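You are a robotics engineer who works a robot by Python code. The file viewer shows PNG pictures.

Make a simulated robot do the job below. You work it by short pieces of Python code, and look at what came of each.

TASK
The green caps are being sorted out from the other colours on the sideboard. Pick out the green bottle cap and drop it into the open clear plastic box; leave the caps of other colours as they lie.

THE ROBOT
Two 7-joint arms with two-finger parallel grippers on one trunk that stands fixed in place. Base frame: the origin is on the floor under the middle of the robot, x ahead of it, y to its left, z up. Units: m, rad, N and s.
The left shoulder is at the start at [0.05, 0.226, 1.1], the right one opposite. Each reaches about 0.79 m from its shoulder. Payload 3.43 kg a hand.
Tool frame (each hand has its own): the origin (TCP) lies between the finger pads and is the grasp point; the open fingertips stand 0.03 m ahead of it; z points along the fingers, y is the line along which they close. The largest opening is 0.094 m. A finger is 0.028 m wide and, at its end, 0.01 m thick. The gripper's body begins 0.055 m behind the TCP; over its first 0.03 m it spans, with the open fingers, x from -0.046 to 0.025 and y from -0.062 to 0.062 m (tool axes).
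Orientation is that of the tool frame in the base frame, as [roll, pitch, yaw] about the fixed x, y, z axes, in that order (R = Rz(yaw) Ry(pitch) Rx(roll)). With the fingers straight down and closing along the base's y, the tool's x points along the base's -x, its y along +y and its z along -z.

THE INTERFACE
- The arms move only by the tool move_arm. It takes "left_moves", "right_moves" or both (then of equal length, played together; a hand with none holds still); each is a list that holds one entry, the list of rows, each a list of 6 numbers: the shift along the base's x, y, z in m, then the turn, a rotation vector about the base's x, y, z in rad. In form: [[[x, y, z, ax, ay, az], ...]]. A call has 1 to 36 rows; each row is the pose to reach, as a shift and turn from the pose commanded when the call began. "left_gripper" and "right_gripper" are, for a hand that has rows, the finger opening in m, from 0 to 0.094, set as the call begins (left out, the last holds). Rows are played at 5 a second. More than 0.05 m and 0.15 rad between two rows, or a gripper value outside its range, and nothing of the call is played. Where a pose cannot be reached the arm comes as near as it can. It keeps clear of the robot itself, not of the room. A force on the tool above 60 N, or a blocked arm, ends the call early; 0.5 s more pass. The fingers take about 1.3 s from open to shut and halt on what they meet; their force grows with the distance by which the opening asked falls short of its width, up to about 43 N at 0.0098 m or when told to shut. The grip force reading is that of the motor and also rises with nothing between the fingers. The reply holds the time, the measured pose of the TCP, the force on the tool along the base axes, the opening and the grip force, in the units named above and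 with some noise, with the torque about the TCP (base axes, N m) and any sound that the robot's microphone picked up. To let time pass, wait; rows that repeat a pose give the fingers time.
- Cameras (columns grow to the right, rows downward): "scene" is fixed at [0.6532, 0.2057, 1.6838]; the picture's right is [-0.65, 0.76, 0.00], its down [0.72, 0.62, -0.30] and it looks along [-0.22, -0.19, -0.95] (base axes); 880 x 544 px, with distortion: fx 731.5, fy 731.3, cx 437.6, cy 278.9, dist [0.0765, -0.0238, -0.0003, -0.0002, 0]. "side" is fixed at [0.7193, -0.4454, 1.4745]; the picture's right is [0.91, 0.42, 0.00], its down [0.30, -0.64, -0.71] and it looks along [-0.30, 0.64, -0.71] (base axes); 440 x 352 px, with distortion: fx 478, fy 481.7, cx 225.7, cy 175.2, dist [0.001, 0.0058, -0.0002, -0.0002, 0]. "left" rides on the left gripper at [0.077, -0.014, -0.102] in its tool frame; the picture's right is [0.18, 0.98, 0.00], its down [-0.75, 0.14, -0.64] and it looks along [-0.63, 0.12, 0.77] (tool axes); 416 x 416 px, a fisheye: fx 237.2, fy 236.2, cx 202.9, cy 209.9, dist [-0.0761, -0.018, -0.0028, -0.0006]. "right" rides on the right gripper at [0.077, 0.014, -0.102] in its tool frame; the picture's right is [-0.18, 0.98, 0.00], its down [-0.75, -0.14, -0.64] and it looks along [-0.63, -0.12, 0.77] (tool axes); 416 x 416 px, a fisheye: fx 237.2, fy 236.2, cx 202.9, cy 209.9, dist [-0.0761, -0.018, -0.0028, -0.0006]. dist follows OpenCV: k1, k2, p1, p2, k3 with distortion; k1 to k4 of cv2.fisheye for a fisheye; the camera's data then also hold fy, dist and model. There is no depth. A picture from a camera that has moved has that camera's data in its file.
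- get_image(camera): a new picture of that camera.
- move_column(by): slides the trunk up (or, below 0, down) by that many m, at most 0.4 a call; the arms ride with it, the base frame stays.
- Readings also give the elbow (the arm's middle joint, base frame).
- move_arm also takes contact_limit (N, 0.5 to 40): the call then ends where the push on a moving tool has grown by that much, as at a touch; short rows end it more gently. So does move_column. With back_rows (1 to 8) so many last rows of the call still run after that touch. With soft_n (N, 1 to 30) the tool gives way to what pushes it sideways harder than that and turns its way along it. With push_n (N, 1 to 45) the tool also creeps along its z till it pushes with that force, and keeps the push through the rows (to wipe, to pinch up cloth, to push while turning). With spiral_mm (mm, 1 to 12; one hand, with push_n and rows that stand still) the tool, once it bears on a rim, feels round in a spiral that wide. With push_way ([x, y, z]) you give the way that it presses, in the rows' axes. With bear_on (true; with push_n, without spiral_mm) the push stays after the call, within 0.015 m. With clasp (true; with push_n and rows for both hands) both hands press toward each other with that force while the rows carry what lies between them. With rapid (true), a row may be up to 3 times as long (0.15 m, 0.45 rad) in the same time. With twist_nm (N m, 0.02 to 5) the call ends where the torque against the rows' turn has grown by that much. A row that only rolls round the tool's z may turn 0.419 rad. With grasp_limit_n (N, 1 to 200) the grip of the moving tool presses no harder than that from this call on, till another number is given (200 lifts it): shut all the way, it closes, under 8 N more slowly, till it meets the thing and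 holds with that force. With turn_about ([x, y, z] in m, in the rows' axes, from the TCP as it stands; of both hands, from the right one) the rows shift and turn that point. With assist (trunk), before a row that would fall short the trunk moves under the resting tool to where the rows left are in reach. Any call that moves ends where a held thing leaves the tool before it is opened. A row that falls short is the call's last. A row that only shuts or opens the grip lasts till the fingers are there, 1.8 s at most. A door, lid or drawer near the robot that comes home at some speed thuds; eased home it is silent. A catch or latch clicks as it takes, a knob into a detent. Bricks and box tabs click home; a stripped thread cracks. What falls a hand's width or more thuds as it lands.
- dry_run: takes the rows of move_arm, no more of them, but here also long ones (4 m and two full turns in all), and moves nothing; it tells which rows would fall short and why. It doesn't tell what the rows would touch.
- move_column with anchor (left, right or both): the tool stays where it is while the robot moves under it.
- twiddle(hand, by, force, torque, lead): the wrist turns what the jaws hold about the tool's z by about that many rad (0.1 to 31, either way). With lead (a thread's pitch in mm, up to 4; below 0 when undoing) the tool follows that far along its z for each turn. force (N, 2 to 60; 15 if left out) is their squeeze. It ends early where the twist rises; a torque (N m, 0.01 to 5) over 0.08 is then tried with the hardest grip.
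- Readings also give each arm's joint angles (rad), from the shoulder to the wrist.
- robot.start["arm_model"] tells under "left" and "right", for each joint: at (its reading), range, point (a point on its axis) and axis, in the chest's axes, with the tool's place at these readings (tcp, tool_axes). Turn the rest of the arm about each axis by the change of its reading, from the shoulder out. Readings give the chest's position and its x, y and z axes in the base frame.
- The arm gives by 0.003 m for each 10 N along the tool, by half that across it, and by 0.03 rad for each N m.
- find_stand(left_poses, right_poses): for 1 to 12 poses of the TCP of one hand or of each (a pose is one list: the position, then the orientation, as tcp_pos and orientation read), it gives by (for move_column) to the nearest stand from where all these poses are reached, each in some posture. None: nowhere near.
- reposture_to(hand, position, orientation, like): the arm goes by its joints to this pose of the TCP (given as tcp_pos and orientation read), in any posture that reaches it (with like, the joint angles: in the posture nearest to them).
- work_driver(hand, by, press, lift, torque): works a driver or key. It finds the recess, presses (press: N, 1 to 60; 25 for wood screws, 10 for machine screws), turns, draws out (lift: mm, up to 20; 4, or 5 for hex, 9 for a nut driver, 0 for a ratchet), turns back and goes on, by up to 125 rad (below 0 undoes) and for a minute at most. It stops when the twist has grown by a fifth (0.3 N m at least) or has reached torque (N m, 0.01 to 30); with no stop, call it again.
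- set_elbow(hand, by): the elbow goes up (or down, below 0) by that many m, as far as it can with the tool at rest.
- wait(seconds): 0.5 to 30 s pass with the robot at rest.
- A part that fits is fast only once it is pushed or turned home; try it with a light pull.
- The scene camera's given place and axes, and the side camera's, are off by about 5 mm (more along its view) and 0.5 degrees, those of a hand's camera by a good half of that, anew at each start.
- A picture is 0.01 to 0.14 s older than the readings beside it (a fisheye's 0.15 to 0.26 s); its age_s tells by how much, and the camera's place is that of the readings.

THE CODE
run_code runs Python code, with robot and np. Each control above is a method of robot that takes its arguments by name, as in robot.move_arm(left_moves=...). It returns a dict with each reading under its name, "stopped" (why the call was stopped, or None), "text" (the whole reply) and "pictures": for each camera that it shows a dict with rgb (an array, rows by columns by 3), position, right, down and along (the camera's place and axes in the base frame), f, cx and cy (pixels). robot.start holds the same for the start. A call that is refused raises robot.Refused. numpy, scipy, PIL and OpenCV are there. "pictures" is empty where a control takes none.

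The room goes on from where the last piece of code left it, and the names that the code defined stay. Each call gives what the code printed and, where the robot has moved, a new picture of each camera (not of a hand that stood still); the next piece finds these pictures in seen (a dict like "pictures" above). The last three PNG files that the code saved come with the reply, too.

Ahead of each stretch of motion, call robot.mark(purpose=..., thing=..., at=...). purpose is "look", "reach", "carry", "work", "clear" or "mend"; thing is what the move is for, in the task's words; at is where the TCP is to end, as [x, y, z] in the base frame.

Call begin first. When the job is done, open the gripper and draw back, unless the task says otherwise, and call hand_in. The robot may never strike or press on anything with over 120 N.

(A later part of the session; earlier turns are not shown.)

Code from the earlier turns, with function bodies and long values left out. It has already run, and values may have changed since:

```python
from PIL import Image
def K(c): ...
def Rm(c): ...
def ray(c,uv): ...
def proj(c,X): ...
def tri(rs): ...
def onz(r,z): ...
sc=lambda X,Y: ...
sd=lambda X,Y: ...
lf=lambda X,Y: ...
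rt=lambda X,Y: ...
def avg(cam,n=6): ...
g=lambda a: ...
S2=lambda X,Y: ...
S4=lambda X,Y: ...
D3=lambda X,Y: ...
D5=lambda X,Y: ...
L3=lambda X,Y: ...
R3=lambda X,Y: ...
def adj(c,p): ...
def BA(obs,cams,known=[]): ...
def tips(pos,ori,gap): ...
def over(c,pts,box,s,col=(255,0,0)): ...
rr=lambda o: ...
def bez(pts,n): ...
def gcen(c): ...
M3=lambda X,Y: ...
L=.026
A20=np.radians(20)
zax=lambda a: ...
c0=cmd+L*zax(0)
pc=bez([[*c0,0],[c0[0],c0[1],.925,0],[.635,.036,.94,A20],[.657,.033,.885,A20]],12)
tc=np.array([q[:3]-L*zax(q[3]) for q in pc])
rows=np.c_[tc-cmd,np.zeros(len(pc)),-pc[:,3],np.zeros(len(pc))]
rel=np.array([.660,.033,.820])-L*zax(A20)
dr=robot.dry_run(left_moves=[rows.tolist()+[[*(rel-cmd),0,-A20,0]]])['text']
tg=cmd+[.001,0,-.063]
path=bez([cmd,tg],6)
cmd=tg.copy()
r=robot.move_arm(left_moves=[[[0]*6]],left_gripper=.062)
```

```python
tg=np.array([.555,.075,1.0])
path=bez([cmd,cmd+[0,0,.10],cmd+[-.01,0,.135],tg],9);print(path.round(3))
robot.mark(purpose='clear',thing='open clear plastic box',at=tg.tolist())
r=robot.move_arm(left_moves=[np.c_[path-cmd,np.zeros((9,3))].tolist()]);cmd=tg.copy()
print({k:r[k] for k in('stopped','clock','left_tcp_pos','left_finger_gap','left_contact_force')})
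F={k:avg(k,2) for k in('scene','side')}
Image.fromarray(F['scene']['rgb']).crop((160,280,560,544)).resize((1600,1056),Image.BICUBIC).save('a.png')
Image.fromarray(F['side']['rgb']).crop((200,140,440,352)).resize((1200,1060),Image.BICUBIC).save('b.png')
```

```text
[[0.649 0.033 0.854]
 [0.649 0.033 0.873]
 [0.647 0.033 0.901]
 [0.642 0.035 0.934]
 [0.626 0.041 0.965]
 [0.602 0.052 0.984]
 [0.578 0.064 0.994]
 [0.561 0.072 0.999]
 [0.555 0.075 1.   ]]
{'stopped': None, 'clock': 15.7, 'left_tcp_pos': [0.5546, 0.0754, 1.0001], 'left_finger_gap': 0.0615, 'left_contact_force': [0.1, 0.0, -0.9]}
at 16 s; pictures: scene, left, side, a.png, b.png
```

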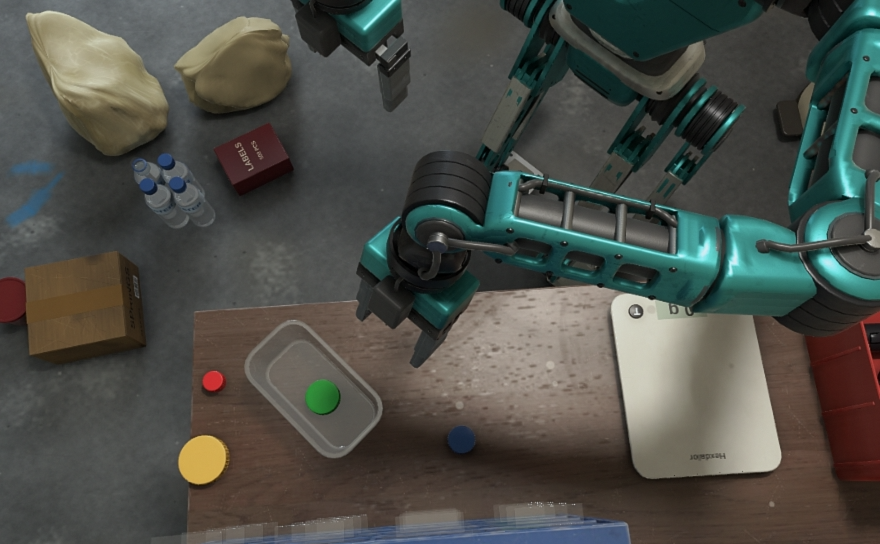

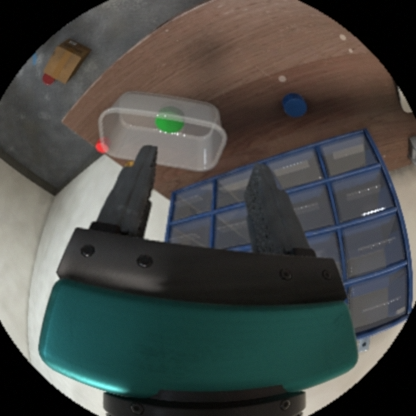

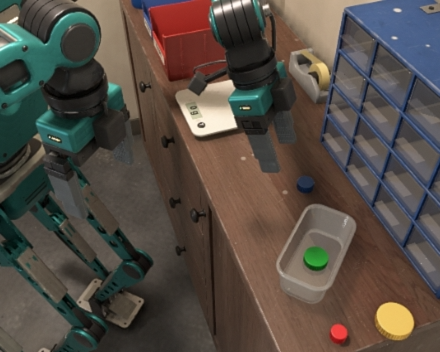

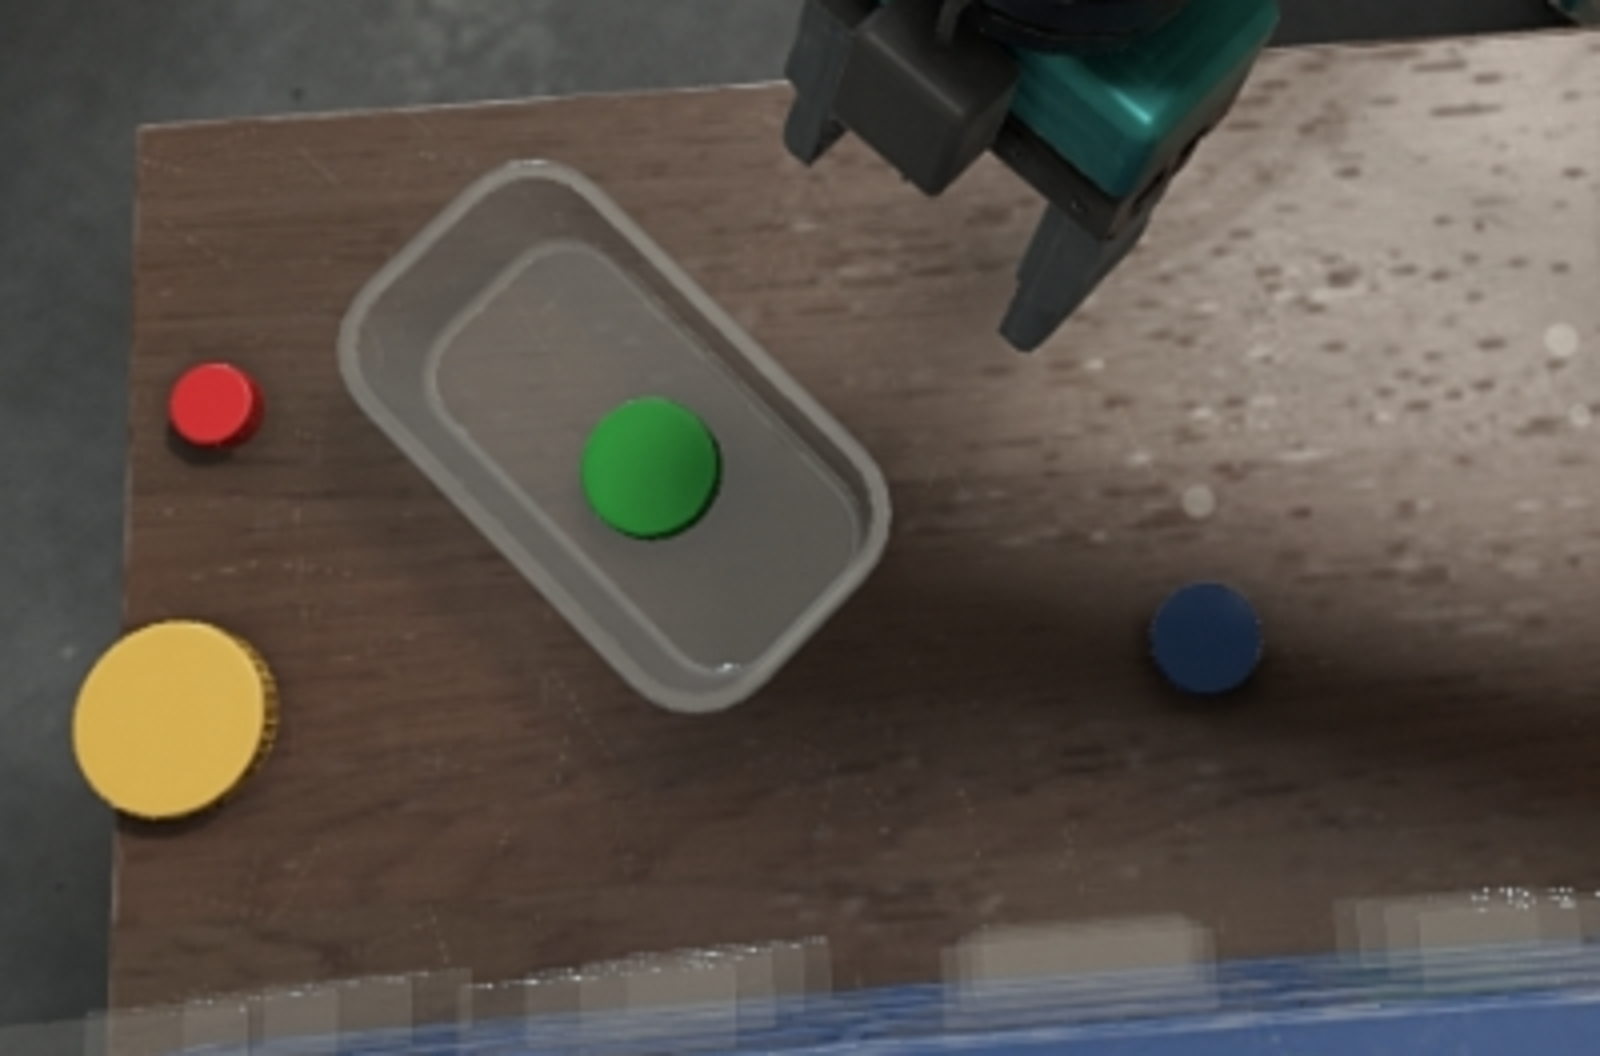

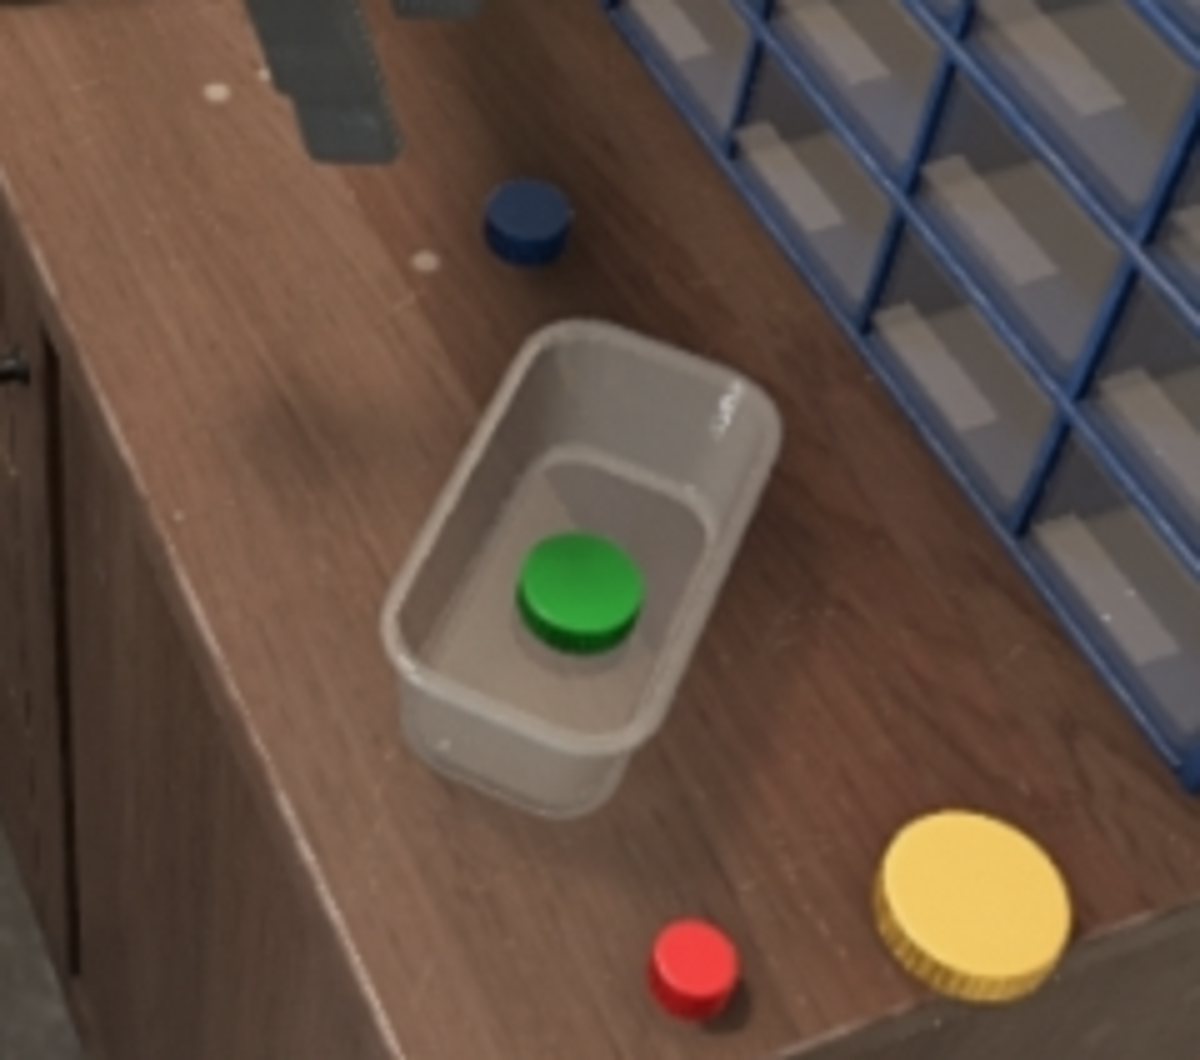

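Request:
hand_in()

```text
Handed in.
```

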